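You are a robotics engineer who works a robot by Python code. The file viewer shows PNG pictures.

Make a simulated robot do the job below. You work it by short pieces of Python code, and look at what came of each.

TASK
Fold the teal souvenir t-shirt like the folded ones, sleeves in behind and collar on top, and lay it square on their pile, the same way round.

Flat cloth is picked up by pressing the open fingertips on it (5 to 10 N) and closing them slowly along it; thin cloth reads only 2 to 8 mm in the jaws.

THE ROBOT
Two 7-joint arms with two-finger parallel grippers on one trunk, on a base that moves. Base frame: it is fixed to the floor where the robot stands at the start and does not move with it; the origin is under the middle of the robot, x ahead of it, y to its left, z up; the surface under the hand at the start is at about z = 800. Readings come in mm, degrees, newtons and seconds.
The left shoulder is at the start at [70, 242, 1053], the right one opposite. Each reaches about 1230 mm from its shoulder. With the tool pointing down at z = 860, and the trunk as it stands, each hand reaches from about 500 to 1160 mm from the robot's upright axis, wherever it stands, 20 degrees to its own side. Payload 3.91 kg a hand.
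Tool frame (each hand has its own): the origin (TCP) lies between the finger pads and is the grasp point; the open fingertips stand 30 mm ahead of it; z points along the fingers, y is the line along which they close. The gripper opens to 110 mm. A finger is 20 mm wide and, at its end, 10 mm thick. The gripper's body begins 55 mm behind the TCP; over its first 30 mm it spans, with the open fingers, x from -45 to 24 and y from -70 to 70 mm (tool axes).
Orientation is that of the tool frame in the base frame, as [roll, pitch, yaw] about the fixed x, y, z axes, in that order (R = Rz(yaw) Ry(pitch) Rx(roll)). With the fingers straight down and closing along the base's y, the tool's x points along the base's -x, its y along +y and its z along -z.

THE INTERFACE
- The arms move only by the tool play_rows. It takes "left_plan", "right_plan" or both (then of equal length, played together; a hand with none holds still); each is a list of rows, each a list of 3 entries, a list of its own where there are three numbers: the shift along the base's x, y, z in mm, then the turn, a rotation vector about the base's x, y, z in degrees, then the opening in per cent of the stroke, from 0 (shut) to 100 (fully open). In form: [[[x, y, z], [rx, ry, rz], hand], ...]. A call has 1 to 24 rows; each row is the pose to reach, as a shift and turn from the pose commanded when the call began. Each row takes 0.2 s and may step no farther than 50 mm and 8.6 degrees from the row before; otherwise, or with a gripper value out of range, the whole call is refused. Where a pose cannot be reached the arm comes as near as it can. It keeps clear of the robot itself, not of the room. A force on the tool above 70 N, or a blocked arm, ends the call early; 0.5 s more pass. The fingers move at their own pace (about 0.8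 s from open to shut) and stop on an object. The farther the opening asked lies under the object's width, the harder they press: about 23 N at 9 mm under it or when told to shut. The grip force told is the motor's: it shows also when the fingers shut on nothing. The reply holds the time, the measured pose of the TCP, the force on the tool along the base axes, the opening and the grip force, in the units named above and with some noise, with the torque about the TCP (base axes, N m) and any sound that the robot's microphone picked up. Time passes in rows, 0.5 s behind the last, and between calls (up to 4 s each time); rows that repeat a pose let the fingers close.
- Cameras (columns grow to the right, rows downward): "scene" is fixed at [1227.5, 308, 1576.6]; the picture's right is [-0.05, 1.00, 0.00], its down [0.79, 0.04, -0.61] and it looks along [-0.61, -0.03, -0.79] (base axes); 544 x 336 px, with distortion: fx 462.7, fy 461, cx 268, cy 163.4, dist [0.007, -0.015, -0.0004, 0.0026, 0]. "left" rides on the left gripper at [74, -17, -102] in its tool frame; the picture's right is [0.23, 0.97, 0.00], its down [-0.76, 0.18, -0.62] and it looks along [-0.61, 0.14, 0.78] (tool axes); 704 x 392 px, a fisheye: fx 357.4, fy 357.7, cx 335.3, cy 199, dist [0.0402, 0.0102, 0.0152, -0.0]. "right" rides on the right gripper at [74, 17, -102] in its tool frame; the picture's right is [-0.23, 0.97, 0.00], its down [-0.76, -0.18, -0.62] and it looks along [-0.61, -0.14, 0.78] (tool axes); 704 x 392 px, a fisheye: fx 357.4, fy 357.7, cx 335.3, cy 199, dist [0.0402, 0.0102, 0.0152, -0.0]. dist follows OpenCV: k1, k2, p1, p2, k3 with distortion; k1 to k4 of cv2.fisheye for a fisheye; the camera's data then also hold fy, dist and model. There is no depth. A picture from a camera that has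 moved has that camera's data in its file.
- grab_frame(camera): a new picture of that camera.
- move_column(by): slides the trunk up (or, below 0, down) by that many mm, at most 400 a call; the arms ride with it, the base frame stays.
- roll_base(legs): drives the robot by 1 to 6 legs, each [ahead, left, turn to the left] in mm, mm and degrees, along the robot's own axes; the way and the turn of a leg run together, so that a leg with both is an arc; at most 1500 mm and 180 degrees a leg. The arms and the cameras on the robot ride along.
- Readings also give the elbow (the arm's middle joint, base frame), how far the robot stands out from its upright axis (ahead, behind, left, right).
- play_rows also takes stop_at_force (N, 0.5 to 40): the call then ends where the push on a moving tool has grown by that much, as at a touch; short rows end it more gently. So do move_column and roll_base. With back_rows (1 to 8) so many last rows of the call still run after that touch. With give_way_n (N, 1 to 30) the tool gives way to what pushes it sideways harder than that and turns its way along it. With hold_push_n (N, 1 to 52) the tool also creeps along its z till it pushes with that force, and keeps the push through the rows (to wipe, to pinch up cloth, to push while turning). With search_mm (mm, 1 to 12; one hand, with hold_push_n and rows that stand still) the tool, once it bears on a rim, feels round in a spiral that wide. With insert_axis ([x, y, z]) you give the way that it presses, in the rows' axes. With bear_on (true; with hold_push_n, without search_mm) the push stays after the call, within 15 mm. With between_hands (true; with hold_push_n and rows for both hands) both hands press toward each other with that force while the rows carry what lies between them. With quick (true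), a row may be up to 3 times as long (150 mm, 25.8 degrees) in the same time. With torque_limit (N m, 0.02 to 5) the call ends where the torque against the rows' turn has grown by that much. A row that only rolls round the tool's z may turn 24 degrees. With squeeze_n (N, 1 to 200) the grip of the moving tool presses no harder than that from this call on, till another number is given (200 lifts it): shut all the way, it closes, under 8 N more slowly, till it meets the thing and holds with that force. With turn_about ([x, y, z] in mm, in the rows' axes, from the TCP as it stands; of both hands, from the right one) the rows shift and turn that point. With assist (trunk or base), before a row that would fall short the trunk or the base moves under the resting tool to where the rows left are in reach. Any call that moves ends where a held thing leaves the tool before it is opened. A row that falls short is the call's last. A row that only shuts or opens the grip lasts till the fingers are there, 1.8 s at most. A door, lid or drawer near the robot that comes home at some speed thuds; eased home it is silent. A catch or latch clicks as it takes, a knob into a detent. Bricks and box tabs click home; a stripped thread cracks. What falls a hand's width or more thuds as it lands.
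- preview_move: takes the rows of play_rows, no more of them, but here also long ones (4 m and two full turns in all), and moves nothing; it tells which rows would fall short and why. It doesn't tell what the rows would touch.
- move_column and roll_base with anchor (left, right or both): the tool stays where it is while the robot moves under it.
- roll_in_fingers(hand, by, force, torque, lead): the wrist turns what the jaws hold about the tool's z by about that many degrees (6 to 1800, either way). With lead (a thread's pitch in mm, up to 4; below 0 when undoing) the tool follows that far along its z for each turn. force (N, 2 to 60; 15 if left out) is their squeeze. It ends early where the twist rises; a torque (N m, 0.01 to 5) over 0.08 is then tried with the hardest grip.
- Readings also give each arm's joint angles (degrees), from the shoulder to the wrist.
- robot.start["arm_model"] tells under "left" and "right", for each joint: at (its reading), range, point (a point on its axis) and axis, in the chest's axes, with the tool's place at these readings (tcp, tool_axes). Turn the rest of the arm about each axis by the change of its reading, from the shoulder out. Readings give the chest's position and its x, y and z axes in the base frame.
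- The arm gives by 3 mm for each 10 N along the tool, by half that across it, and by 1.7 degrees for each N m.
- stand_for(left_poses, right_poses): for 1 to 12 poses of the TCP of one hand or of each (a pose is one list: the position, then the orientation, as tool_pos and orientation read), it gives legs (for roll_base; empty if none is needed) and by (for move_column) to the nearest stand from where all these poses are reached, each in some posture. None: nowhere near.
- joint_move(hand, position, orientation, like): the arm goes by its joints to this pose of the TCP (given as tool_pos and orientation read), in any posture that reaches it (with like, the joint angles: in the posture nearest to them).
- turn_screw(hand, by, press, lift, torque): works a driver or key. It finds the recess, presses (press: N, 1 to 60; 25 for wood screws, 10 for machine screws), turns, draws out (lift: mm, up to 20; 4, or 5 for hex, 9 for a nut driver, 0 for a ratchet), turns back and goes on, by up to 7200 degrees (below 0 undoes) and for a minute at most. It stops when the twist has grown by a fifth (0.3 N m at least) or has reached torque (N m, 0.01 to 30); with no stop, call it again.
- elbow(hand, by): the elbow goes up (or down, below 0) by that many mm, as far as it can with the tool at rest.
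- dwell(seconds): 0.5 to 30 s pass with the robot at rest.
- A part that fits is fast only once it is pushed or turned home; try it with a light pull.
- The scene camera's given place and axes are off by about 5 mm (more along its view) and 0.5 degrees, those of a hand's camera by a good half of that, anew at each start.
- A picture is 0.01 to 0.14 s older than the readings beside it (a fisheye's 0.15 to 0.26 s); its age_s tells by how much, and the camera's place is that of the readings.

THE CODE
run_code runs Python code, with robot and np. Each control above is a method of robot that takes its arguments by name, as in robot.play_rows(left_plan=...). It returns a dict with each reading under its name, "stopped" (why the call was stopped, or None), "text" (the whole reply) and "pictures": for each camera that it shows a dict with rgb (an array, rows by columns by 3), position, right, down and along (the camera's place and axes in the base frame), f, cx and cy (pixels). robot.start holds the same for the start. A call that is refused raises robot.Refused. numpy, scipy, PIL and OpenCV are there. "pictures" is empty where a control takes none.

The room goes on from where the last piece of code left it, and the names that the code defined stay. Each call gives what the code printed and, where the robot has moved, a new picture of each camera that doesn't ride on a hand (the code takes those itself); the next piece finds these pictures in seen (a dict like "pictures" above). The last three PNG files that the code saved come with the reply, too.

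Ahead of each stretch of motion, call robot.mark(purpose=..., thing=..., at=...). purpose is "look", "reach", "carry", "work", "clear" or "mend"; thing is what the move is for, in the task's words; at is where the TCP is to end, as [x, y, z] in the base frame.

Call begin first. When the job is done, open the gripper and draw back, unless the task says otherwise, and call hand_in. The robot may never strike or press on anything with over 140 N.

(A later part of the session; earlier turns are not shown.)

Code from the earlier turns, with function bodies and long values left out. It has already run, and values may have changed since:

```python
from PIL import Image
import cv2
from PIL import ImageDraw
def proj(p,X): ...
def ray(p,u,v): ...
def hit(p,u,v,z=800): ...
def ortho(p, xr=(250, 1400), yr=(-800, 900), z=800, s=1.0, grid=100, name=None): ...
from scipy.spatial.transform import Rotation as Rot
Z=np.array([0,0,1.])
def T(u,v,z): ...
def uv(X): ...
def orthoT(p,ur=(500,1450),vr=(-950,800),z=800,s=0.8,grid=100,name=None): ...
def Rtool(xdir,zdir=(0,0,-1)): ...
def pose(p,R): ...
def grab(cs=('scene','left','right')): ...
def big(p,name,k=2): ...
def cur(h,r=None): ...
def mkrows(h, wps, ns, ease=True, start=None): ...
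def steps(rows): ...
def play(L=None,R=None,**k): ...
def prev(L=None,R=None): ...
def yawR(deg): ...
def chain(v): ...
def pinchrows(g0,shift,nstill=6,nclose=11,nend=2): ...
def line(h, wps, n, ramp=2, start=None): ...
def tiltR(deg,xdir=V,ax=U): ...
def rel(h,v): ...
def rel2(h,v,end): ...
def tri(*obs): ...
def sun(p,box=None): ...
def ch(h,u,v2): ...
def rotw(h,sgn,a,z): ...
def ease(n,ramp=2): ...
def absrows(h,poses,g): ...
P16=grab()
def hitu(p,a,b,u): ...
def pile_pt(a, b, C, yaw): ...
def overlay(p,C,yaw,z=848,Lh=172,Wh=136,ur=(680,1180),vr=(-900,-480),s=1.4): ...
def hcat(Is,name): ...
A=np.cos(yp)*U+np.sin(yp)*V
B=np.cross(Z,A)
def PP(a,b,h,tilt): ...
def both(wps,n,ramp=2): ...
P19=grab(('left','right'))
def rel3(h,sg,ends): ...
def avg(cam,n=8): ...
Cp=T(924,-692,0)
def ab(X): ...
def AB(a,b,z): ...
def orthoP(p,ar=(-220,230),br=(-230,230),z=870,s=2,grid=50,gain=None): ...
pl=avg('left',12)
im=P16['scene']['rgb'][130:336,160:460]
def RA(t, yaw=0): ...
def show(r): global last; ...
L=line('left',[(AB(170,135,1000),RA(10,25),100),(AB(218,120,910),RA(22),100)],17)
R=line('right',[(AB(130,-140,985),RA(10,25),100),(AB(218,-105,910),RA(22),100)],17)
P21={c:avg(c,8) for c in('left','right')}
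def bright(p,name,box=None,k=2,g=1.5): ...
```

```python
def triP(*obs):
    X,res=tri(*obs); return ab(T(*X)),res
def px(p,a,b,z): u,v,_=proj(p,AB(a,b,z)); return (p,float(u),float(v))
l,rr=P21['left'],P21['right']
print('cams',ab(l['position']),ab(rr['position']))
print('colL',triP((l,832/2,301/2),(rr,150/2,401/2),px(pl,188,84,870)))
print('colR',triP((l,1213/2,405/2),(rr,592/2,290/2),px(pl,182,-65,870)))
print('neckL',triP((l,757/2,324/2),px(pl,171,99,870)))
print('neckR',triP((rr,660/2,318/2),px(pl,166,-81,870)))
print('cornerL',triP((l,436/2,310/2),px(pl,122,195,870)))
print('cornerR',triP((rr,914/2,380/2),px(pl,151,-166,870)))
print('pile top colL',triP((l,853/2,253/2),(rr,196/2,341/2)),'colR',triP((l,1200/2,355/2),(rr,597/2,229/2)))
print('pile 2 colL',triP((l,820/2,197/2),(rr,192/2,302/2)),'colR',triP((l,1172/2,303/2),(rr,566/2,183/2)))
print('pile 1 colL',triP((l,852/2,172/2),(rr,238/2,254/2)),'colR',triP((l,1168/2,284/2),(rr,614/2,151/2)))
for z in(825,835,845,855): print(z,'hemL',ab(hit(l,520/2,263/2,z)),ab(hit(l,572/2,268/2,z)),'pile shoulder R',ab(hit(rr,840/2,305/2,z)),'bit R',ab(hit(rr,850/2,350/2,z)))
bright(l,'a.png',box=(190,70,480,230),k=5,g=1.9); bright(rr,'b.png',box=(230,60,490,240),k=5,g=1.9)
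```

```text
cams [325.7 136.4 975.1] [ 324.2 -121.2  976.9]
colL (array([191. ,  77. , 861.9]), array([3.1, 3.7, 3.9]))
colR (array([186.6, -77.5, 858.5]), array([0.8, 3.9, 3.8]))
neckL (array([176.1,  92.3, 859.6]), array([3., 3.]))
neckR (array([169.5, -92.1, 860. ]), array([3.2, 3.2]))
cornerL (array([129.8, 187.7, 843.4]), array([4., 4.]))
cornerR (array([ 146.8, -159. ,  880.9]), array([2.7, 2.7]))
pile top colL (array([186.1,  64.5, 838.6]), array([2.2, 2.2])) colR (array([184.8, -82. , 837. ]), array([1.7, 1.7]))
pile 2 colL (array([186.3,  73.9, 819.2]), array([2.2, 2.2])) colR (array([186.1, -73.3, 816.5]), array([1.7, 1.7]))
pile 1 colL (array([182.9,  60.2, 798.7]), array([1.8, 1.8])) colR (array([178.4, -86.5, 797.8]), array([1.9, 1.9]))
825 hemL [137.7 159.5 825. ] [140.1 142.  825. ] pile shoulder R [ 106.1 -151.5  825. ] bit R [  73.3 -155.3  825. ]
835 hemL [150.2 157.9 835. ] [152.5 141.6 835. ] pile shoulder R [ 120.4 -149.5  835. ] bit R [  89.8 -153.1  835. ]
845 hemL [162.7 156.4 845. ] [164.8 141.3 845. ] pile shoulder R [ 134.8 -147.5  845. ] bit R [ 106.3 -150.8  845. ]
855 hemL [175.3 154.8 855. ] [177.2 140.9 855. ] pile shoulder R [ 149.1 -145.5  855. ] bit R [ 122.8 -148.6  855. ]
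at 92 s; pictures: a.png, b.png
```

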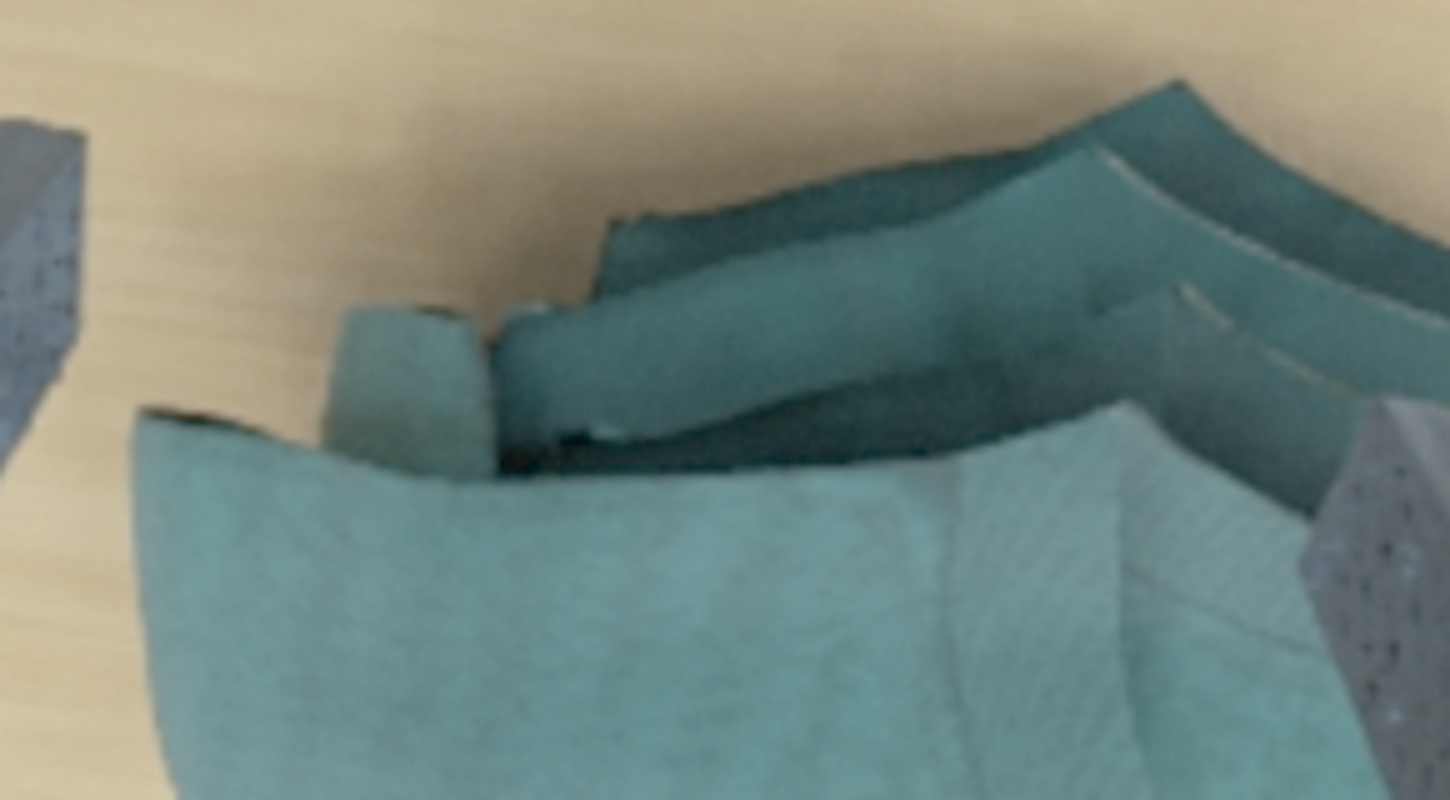

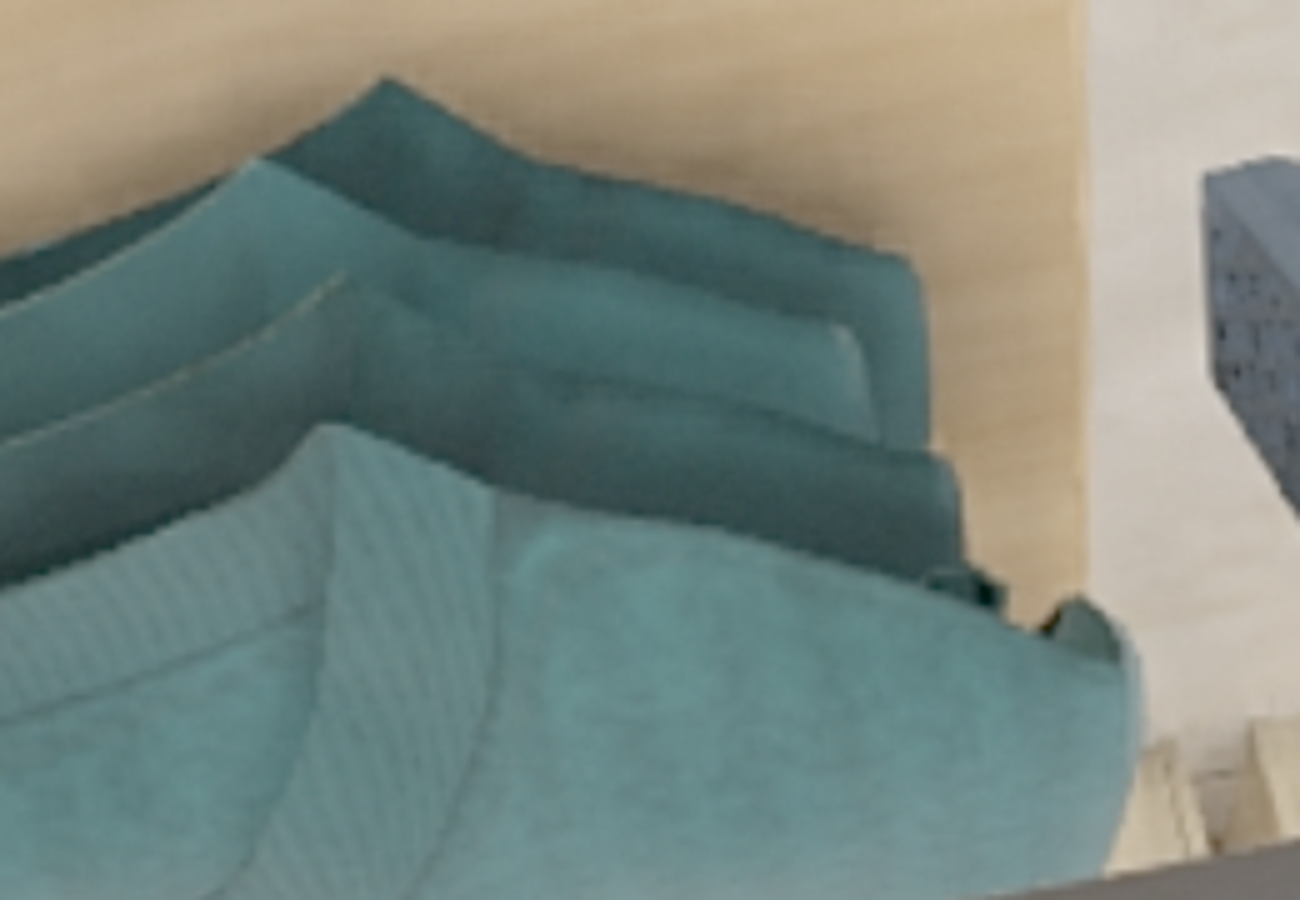

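```python
robot.mark(purpose='mend',thing='teal souvenir t-shirt',at=AB(159,92,883).tolist())
L=line('left',[(AB(180,102,915),RA(8),60),(AB(159,92,901),RA(0),48)],7,1)
prev(L)
r=play(L)
P22={c:avg(c,6) for c in('left','right')}
bright(P22['left'],'a.png'); 
hcat([orthoP(P22['left'],ar=(60,230),br=(-20,220),z=z,s=3.5,grid=20) for z in(860,)],'b.png')
```

```text
L steps (13.1, 3.7) 7
every row is in reach
stopped: None clock 93.5
left abz [157.8  93.2 901.1] ori [-180.0, -0.1, 8.8] F [ 0.5 -0.1 -0.1] w 53.3 gf 0.0 elb [ 745.3 -226.1 1114. ] q [97.2, 23.5, -95.9, 79.1, 96.4, -87.8, -128.9]
right abz [ 217.6 -103.8  909.7] ori [179.9, 22.3, 8.7] F [-0.1 -0.4 -0.4] w 110.0 gf 0.0 elb [  761.9 -1037.8  1201. ] q [108.8, 18.6, -125.9, 58.3, -46.6, 94.1, 33.0]
at 94 s; pictures: scene, a.png, b.png
```

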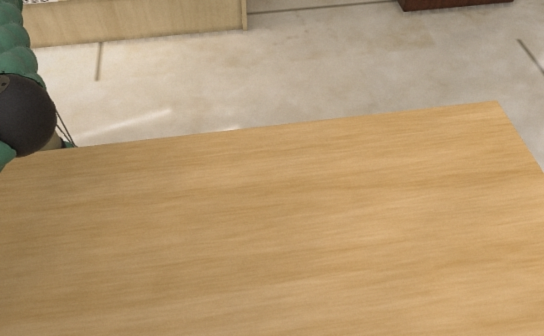

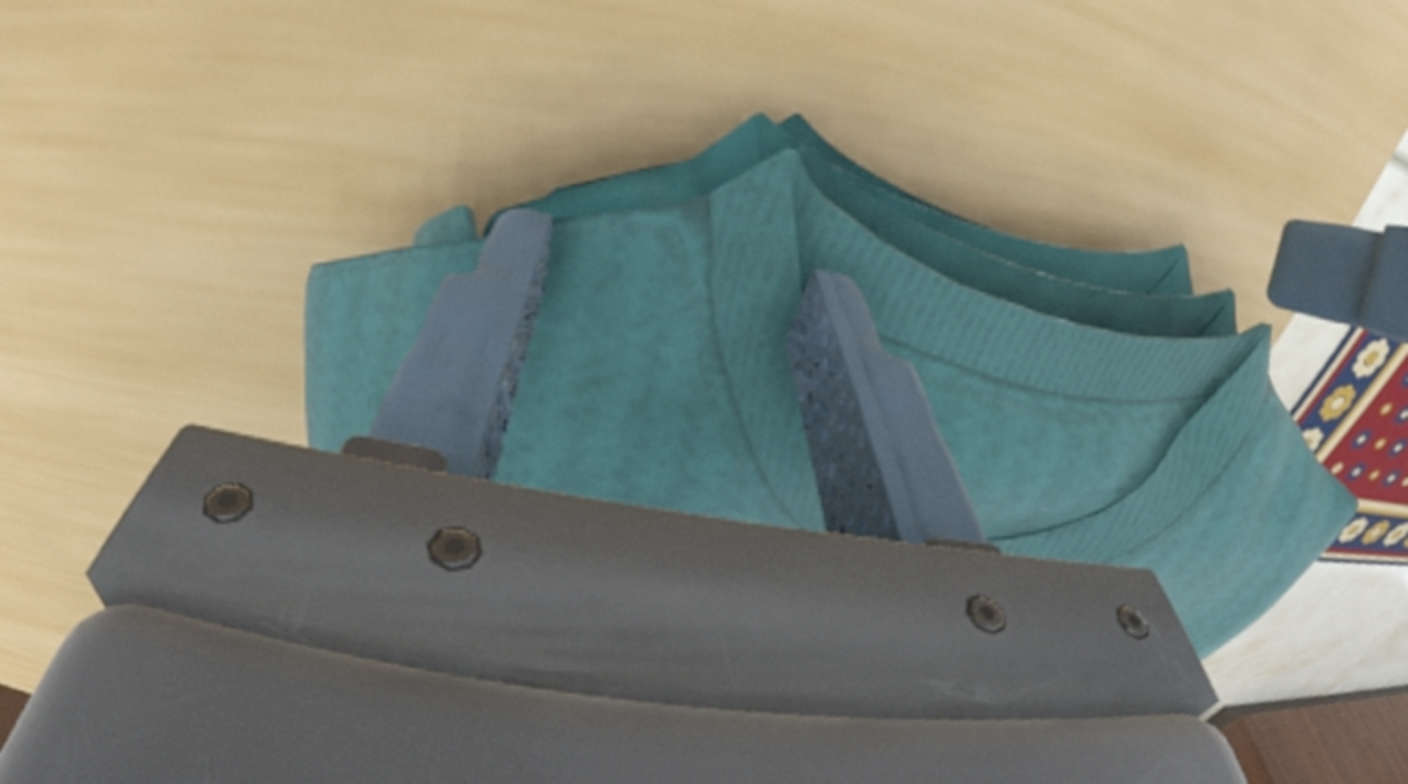

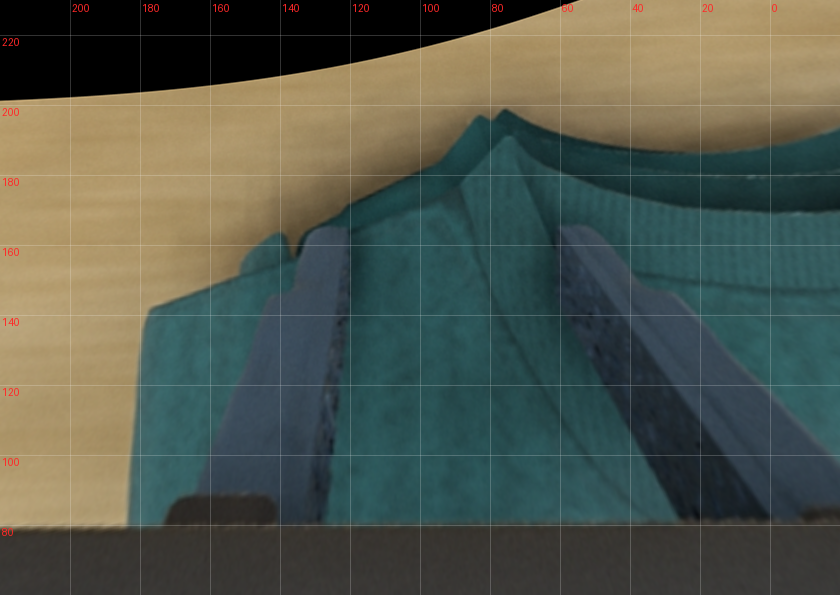

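```python
print('hem L',triP((P21['left'],570/2,267/2),(P22['left'],470/2,207/2)),triP((P21['left'],519/2,264/2),(P22['left'],420/2,232/2)))
print('corner L',triP((P21['left'],436/2,306/2),(P22['left'],312/2,266/2)))
robot.mark(purpose='mend',thing='teal souvenir t-shirt',at=AB(158,72,882).tolist())
rows=pinchrows(48,-21*B,nstill=9,nclose=10,nend=3)
r=play(rows,hold_push_n=5)
P23={c:avg(c,4) for c in('left','right')}
bright(P23['left'],'a.png'); bright(P23['right'],'b.png')
```

```text
hem L (array([151.3, 143.2, 834.2]), array([0.9, 0.9])) (array([135.9, 160. , 824. ]), array([0., 0.]))
corner L (array([131.4, 184.1, 844. ]), array([0.5, 0.5]))
stopped: None clock 98.2
left abz [158.4  73.2 891.3] ori [-179.8, -0.4, 8.5] F [-0.2  3.   5.3] w 5.9 gf 3.9 elb [ 751.4 -241.5 1106. ] q [96.3, 21.8, -95.6, 78.4, 95.3, -87.5, -128.0]
right abz [ 217.5 -103.7  909.9] ori [179.9, 22.3, 8.7] F [-0.1 -0.5 -0.4] w 110.0 gf 0.1 elb [  762.1 -1036.8  1200. ] q [108.7, 18.6, -125.9, 58.2, -46.6, 94.2, 32.9]
at 99 s; pictures: scene, a.png, b.png
```

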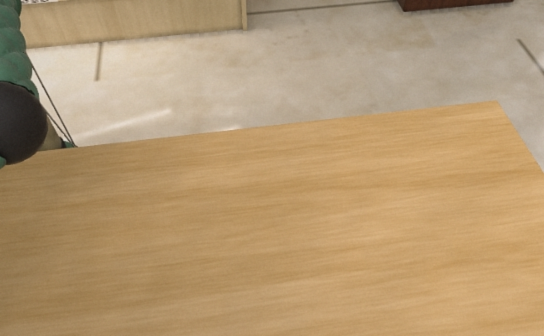

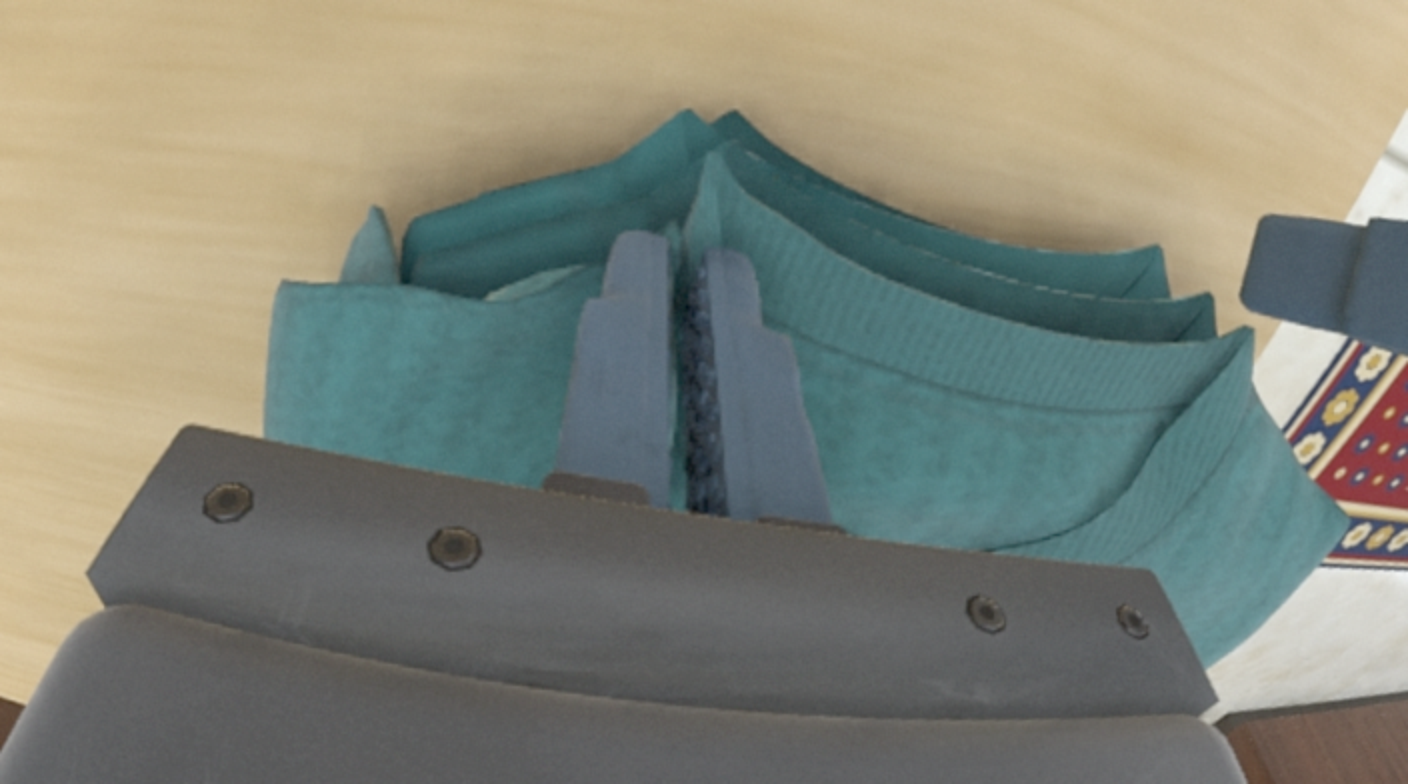

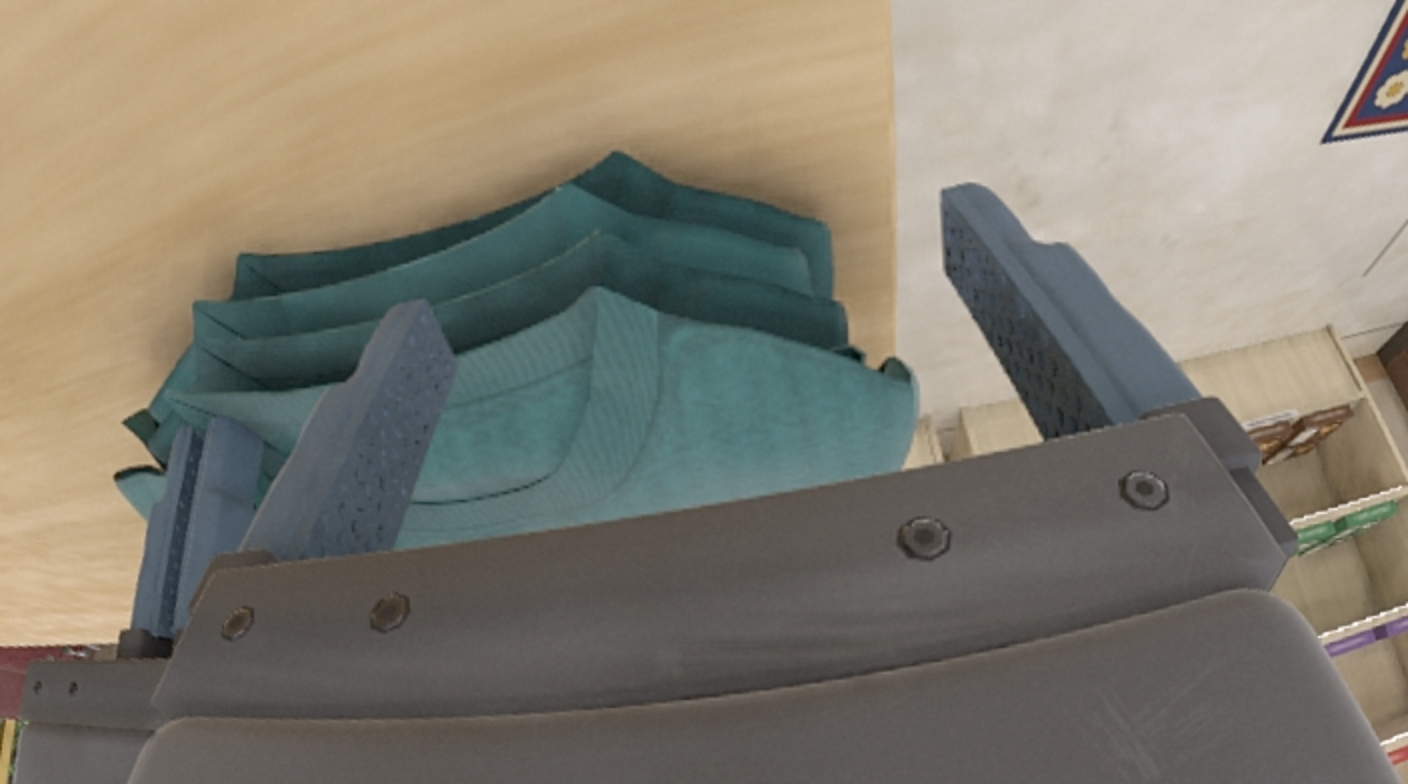

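```python
robot.mark(purpose='mend',thing='teal souvenir t-shirt',at=AB(90,-45,1020).tolist())
L=line('left',[(AB(154,67,915),RA(0),0),(AB(142,40,955),RA(0),0)],7,1)
r=play(L)
P24={c:avg(c,4) for c in('left','right')}
bright(P24['left'],'a.png'); bright(P24['right'],'b.png')
```

```text
stopped: None clock 100.8
left abz [141.9  37.9 953. ] ori [179.8, 0.2, 9.0] F [ 0.4 -0.6 -0.1] w 2.8 gf 23.0 elb [ 754.  -259.4 1136. ] q [99.5, 19.9, -93.5, 78.9, 98.5, -91.0, -124.9]
right abz [ 217.7 -104.1  909.6] ori [179.9, 22.3, 8.7] F [-0.1 -0.3 -0.3] w 110.0 gf 0.1 elb [  761.9 -1037.8  1200. ] q [108.8, 18.6, -125.9, 58.3, -46.6, 94.2, 33.0]
at 101 s; pictures: scene, a.png, b.png
```

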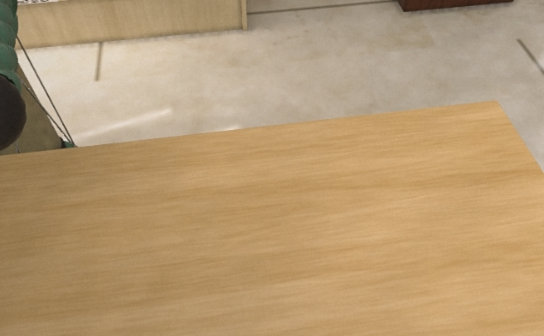

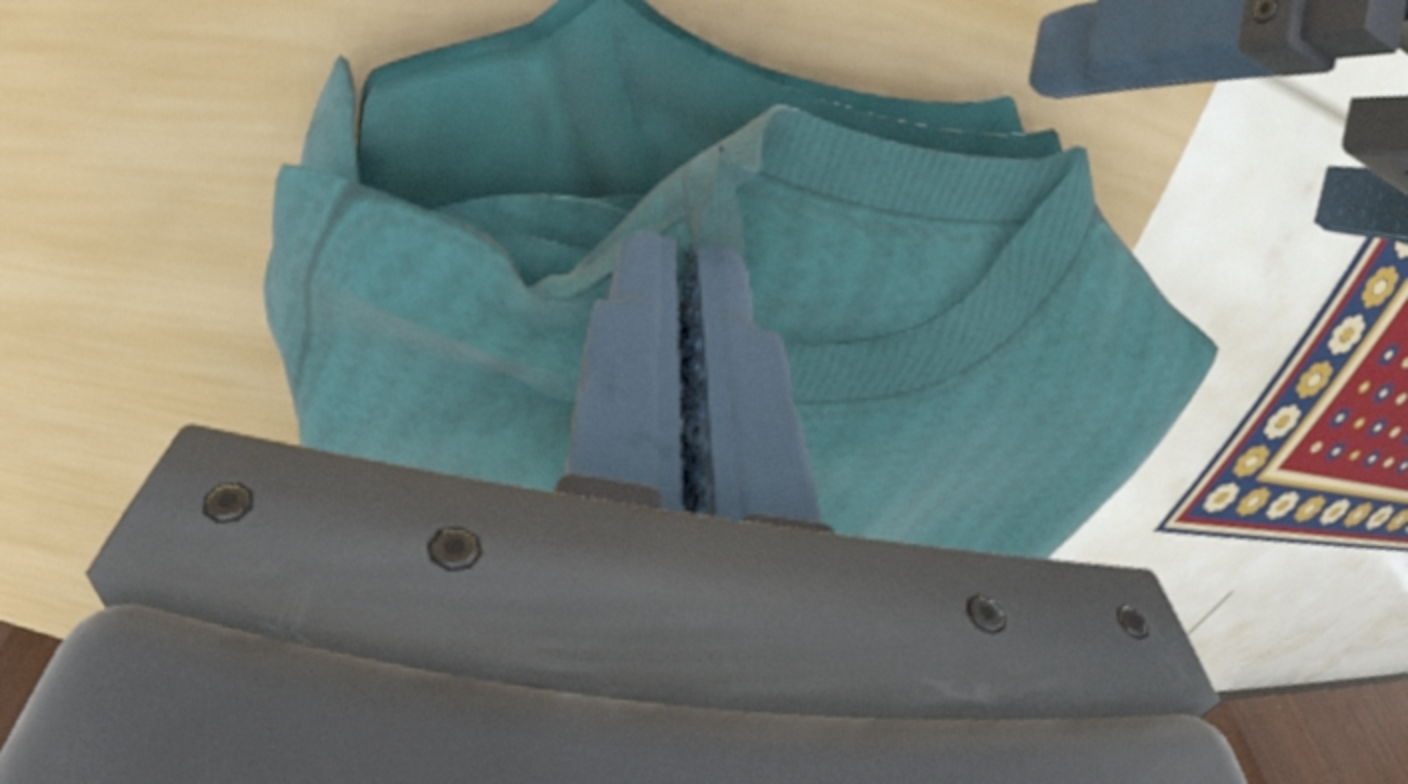

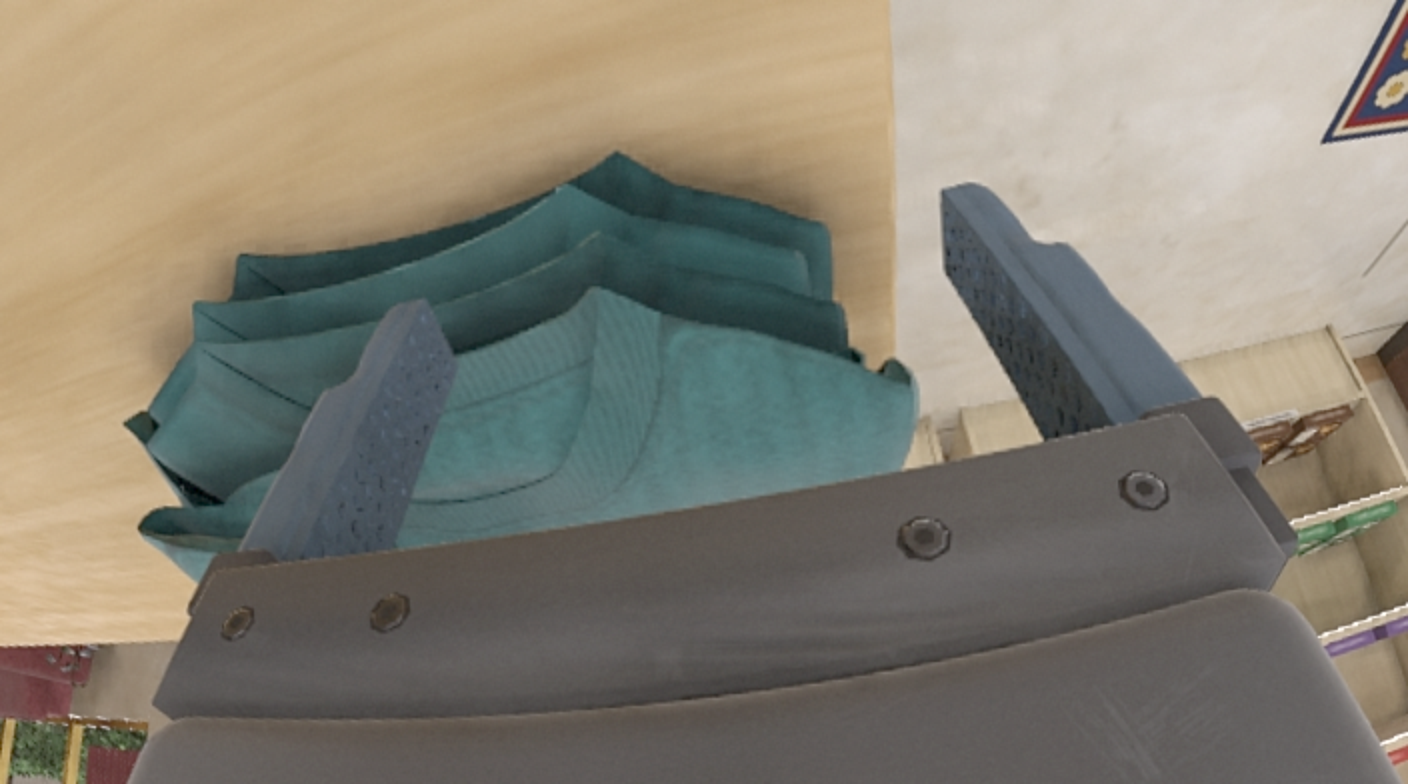

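```python
I=orthoP(P24['left'],ar=(-20,220),br=(-200,220),z=864,s=3,grid=20); I=Image.fromarray((255*(np.array(I)/255.)**(1/1.5)).astype('u1')); I.save('a.png')
bright(P24['left'],'b.png',box=(110,10,420,230),k=4.5,g=1.6)
bright(P24['right'],'c.png',box=(50,150,200,300),k=6,g=1.8)
```

```text
at 101 s; pictures: a.png, b.png, c.png
```

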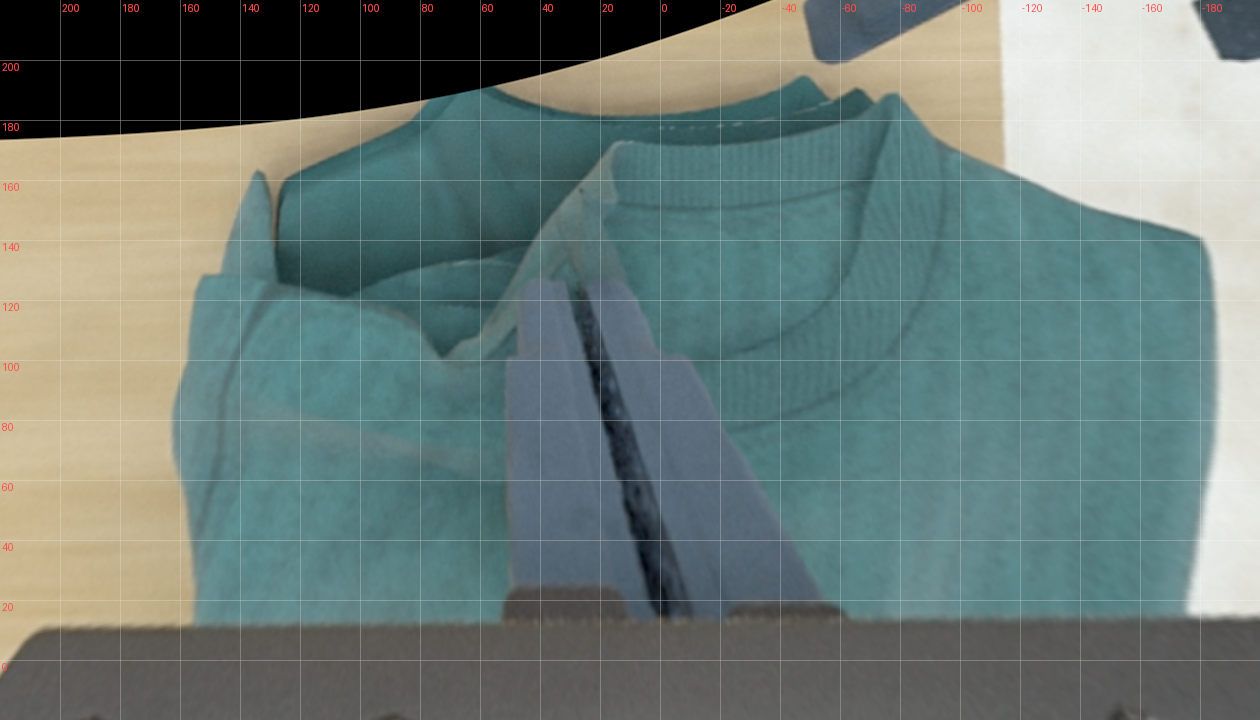

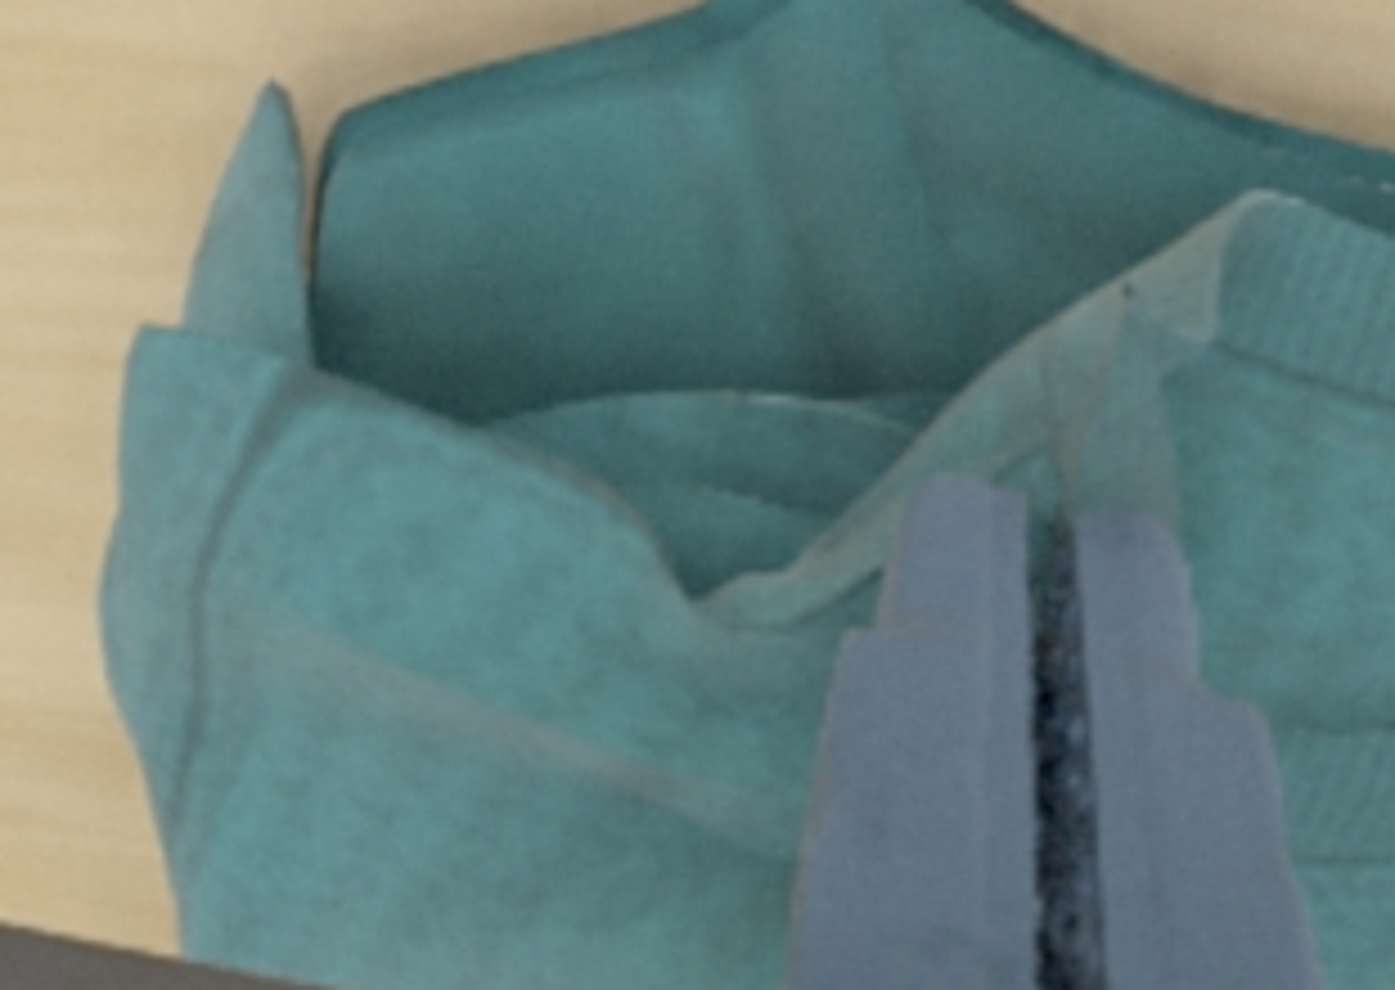

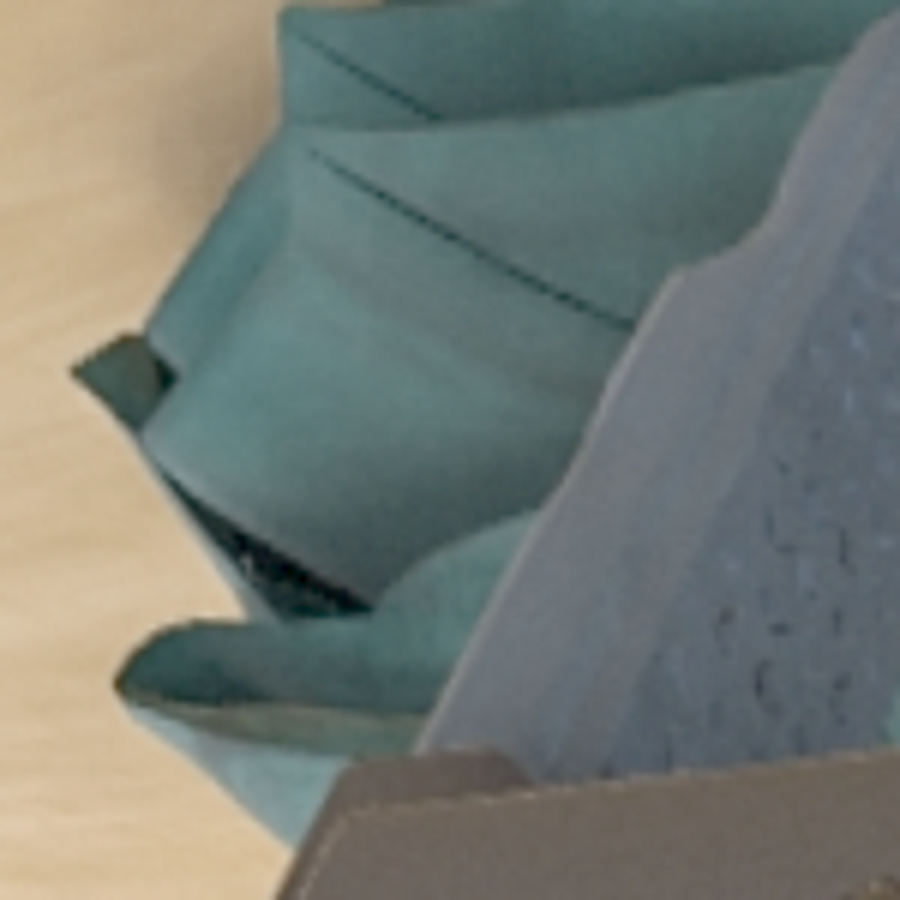

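```python
L=line('left',[(AB(118,-5,995),RA(0),0),(AB(85,-50,1022),RA(0),0)],9,1)
prev(L)
r=play(L)
P25={c:avg(c,4) for c in('left','right')}
bright(P25['left'],'a.png'); bright(P25['right'],'b.png')
def gam(I,g=1.5): return Image.fromarray((255*(np.array(I)/255.)**(1/g)).astype('u1'))
gam(orthoP(P25['left'],ar=(-200,200),br=(-220,220),z=866,s=2.4,grid=20)).save('c.png')
```

```text
L steps (16.1, 0.1) 9
every row is in reach
stopped: None clock 103.1
left abz [  84.5  -50.  1022.2] ori [179.9, 0.1, 8.6] F [-0.  -0.2 -0.4] w 2.8 gf 23.0 elb [ 758.4 -304.1 1174. ] q [103.2, 15.0, -90.4, 82.3, 101.9, -94.3, -116.4]
right abz [ 217.7 -104.6  909.6] ori [-180.0, 22.3, 8.8] F [-0.2 -0.4 -0.3] w 110.0 gf 0.0 elb [  762.1 -1036.8  1200. ] q [108.8, 18.6, -125.9, 58.2, -46.6, 94.2, 33.0]
at 104 s; pictures: scene, a.png, b.png, c.png
```

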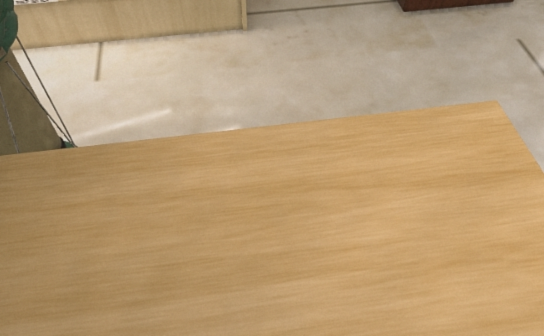

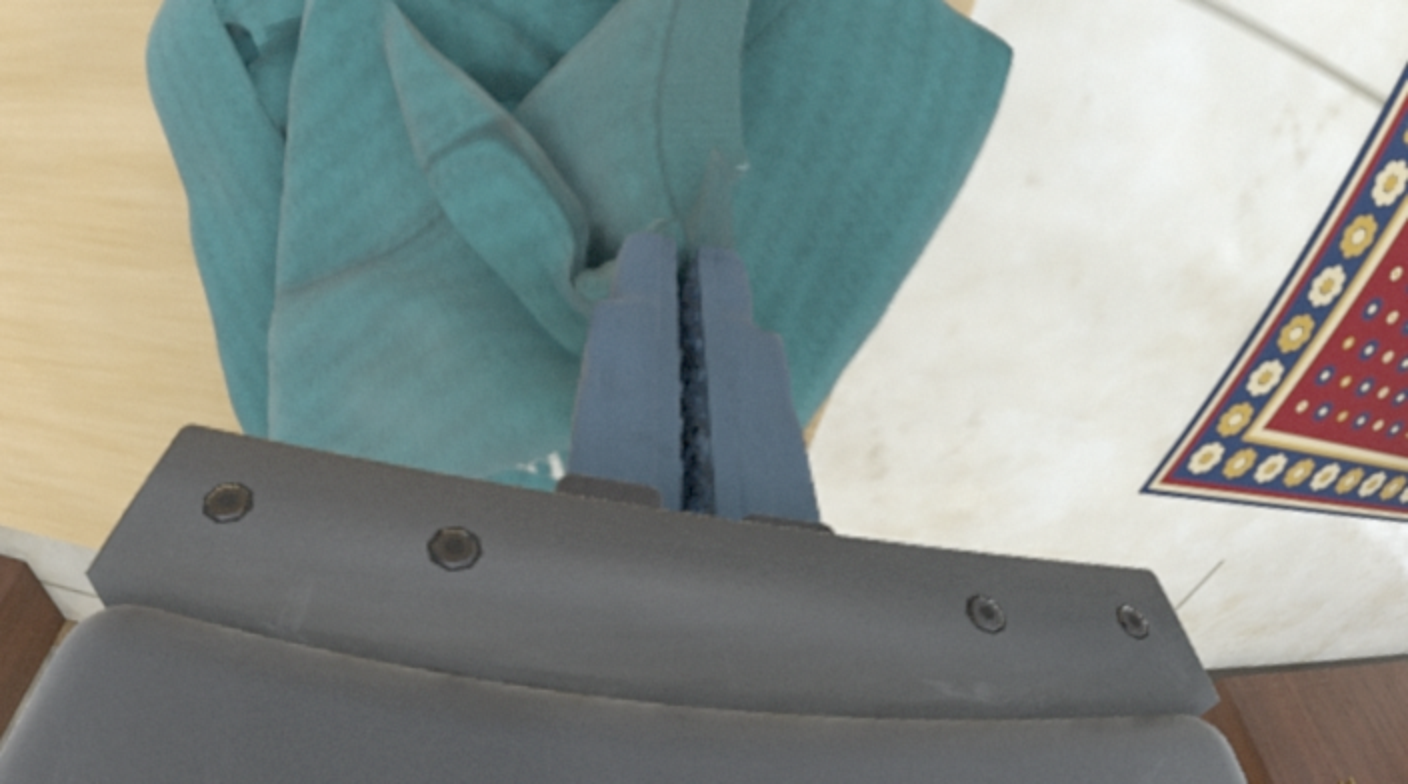

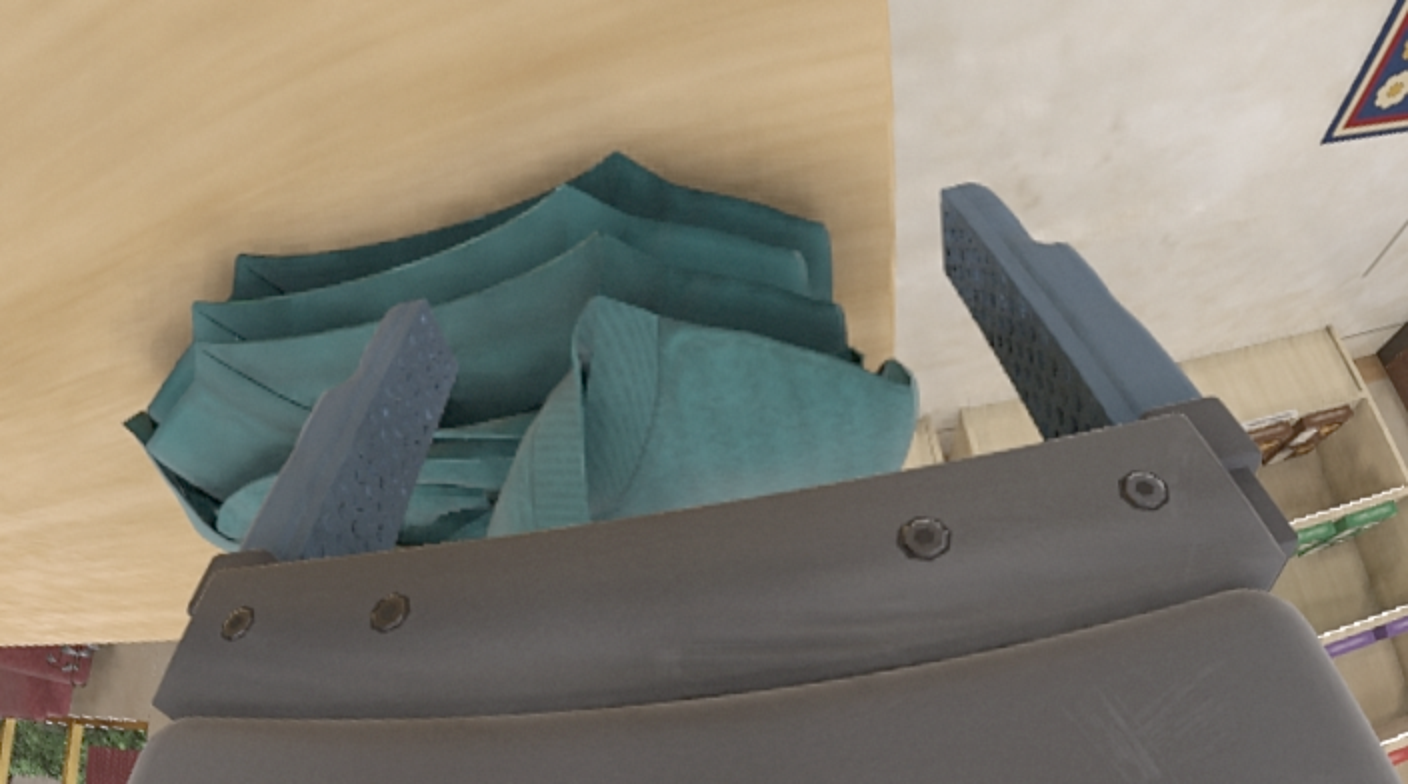

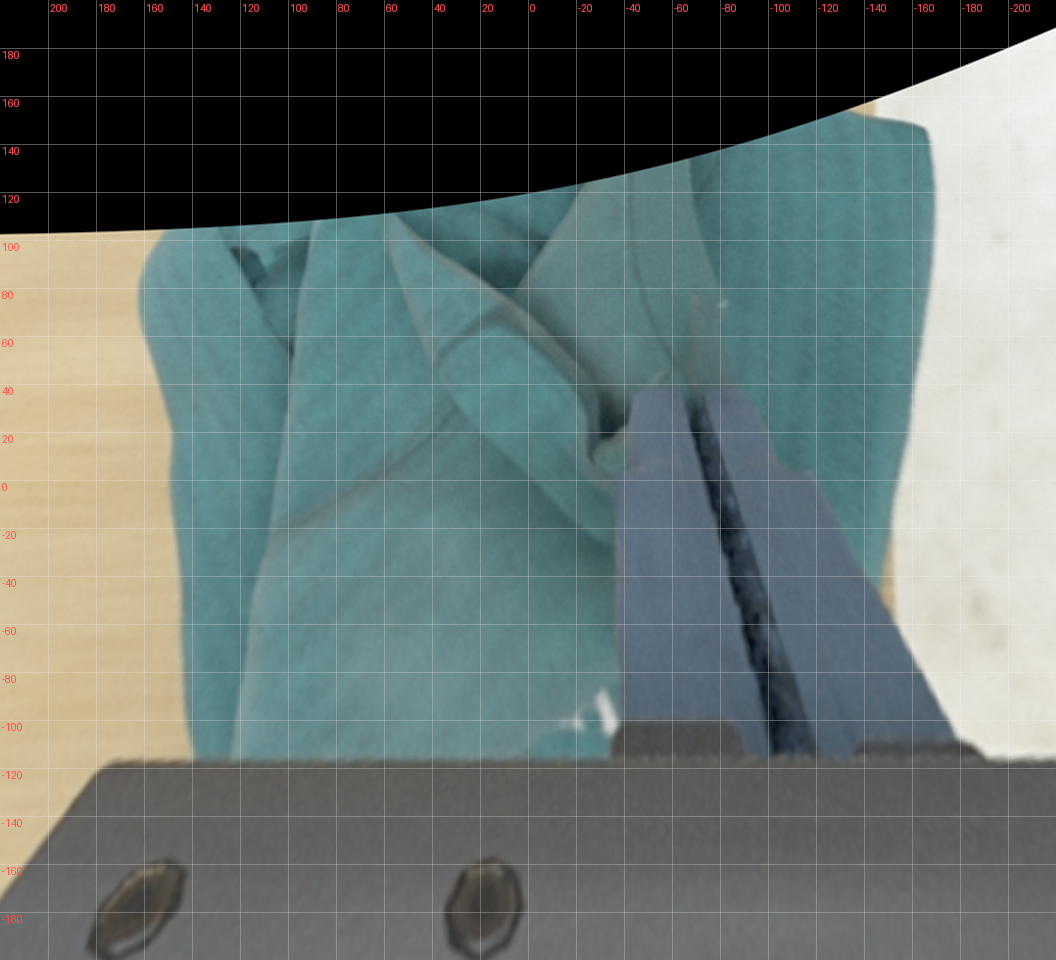

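```python
robot.mark(purpose='mend',thing='teal souvenir t-shirt',at=AB(158,73,896).tolist())
L=line('left',[(AB(108,-16,981),RA(0),0),(AB(140,50,946),RA(0),0),(AB(155,71,923),RA(0),0),(AB(158,73,897),RA(0),0)],15,2)
prev(L)
r=play(L)
P26={c:avg(c,4) for c in('left','right')}
bright(P26['left'],'a.png'); bright(P26['right'],'b.png')
gam(orthoP(P26['left'],ar=(40,220),br=(-200,220),z=870,s=3,grid=20)).save('c.png')
```

```text
L steps (16.4, 0.1) 15
every row is in reach
stopped: None clock 106.9
left abz [157.9  73.4 897.3] ori [-179.7, -0.2, 8.6] F [-0.2 -0.4  1. ] w 2.8 gf 22.7 elb [ 751.4 -241.5 1107. ] q [96.6, 21.9, -95.2, 78.4, 95.6, -88.3, -128.0]
right abz [ 217.8 -104.   909.8] ori [179.9, 22.3, 8.7] F [-0.1 -0.4 -0.4] w 110.0 gf 0.1 elb [  761.9 -1037.8  1200. ] q [108.8, 18.6, -125.9, 58.2, -46.6, 94.2, 33.0]
at 107 s; pictures: scene, a.png, b.png, c.png
```

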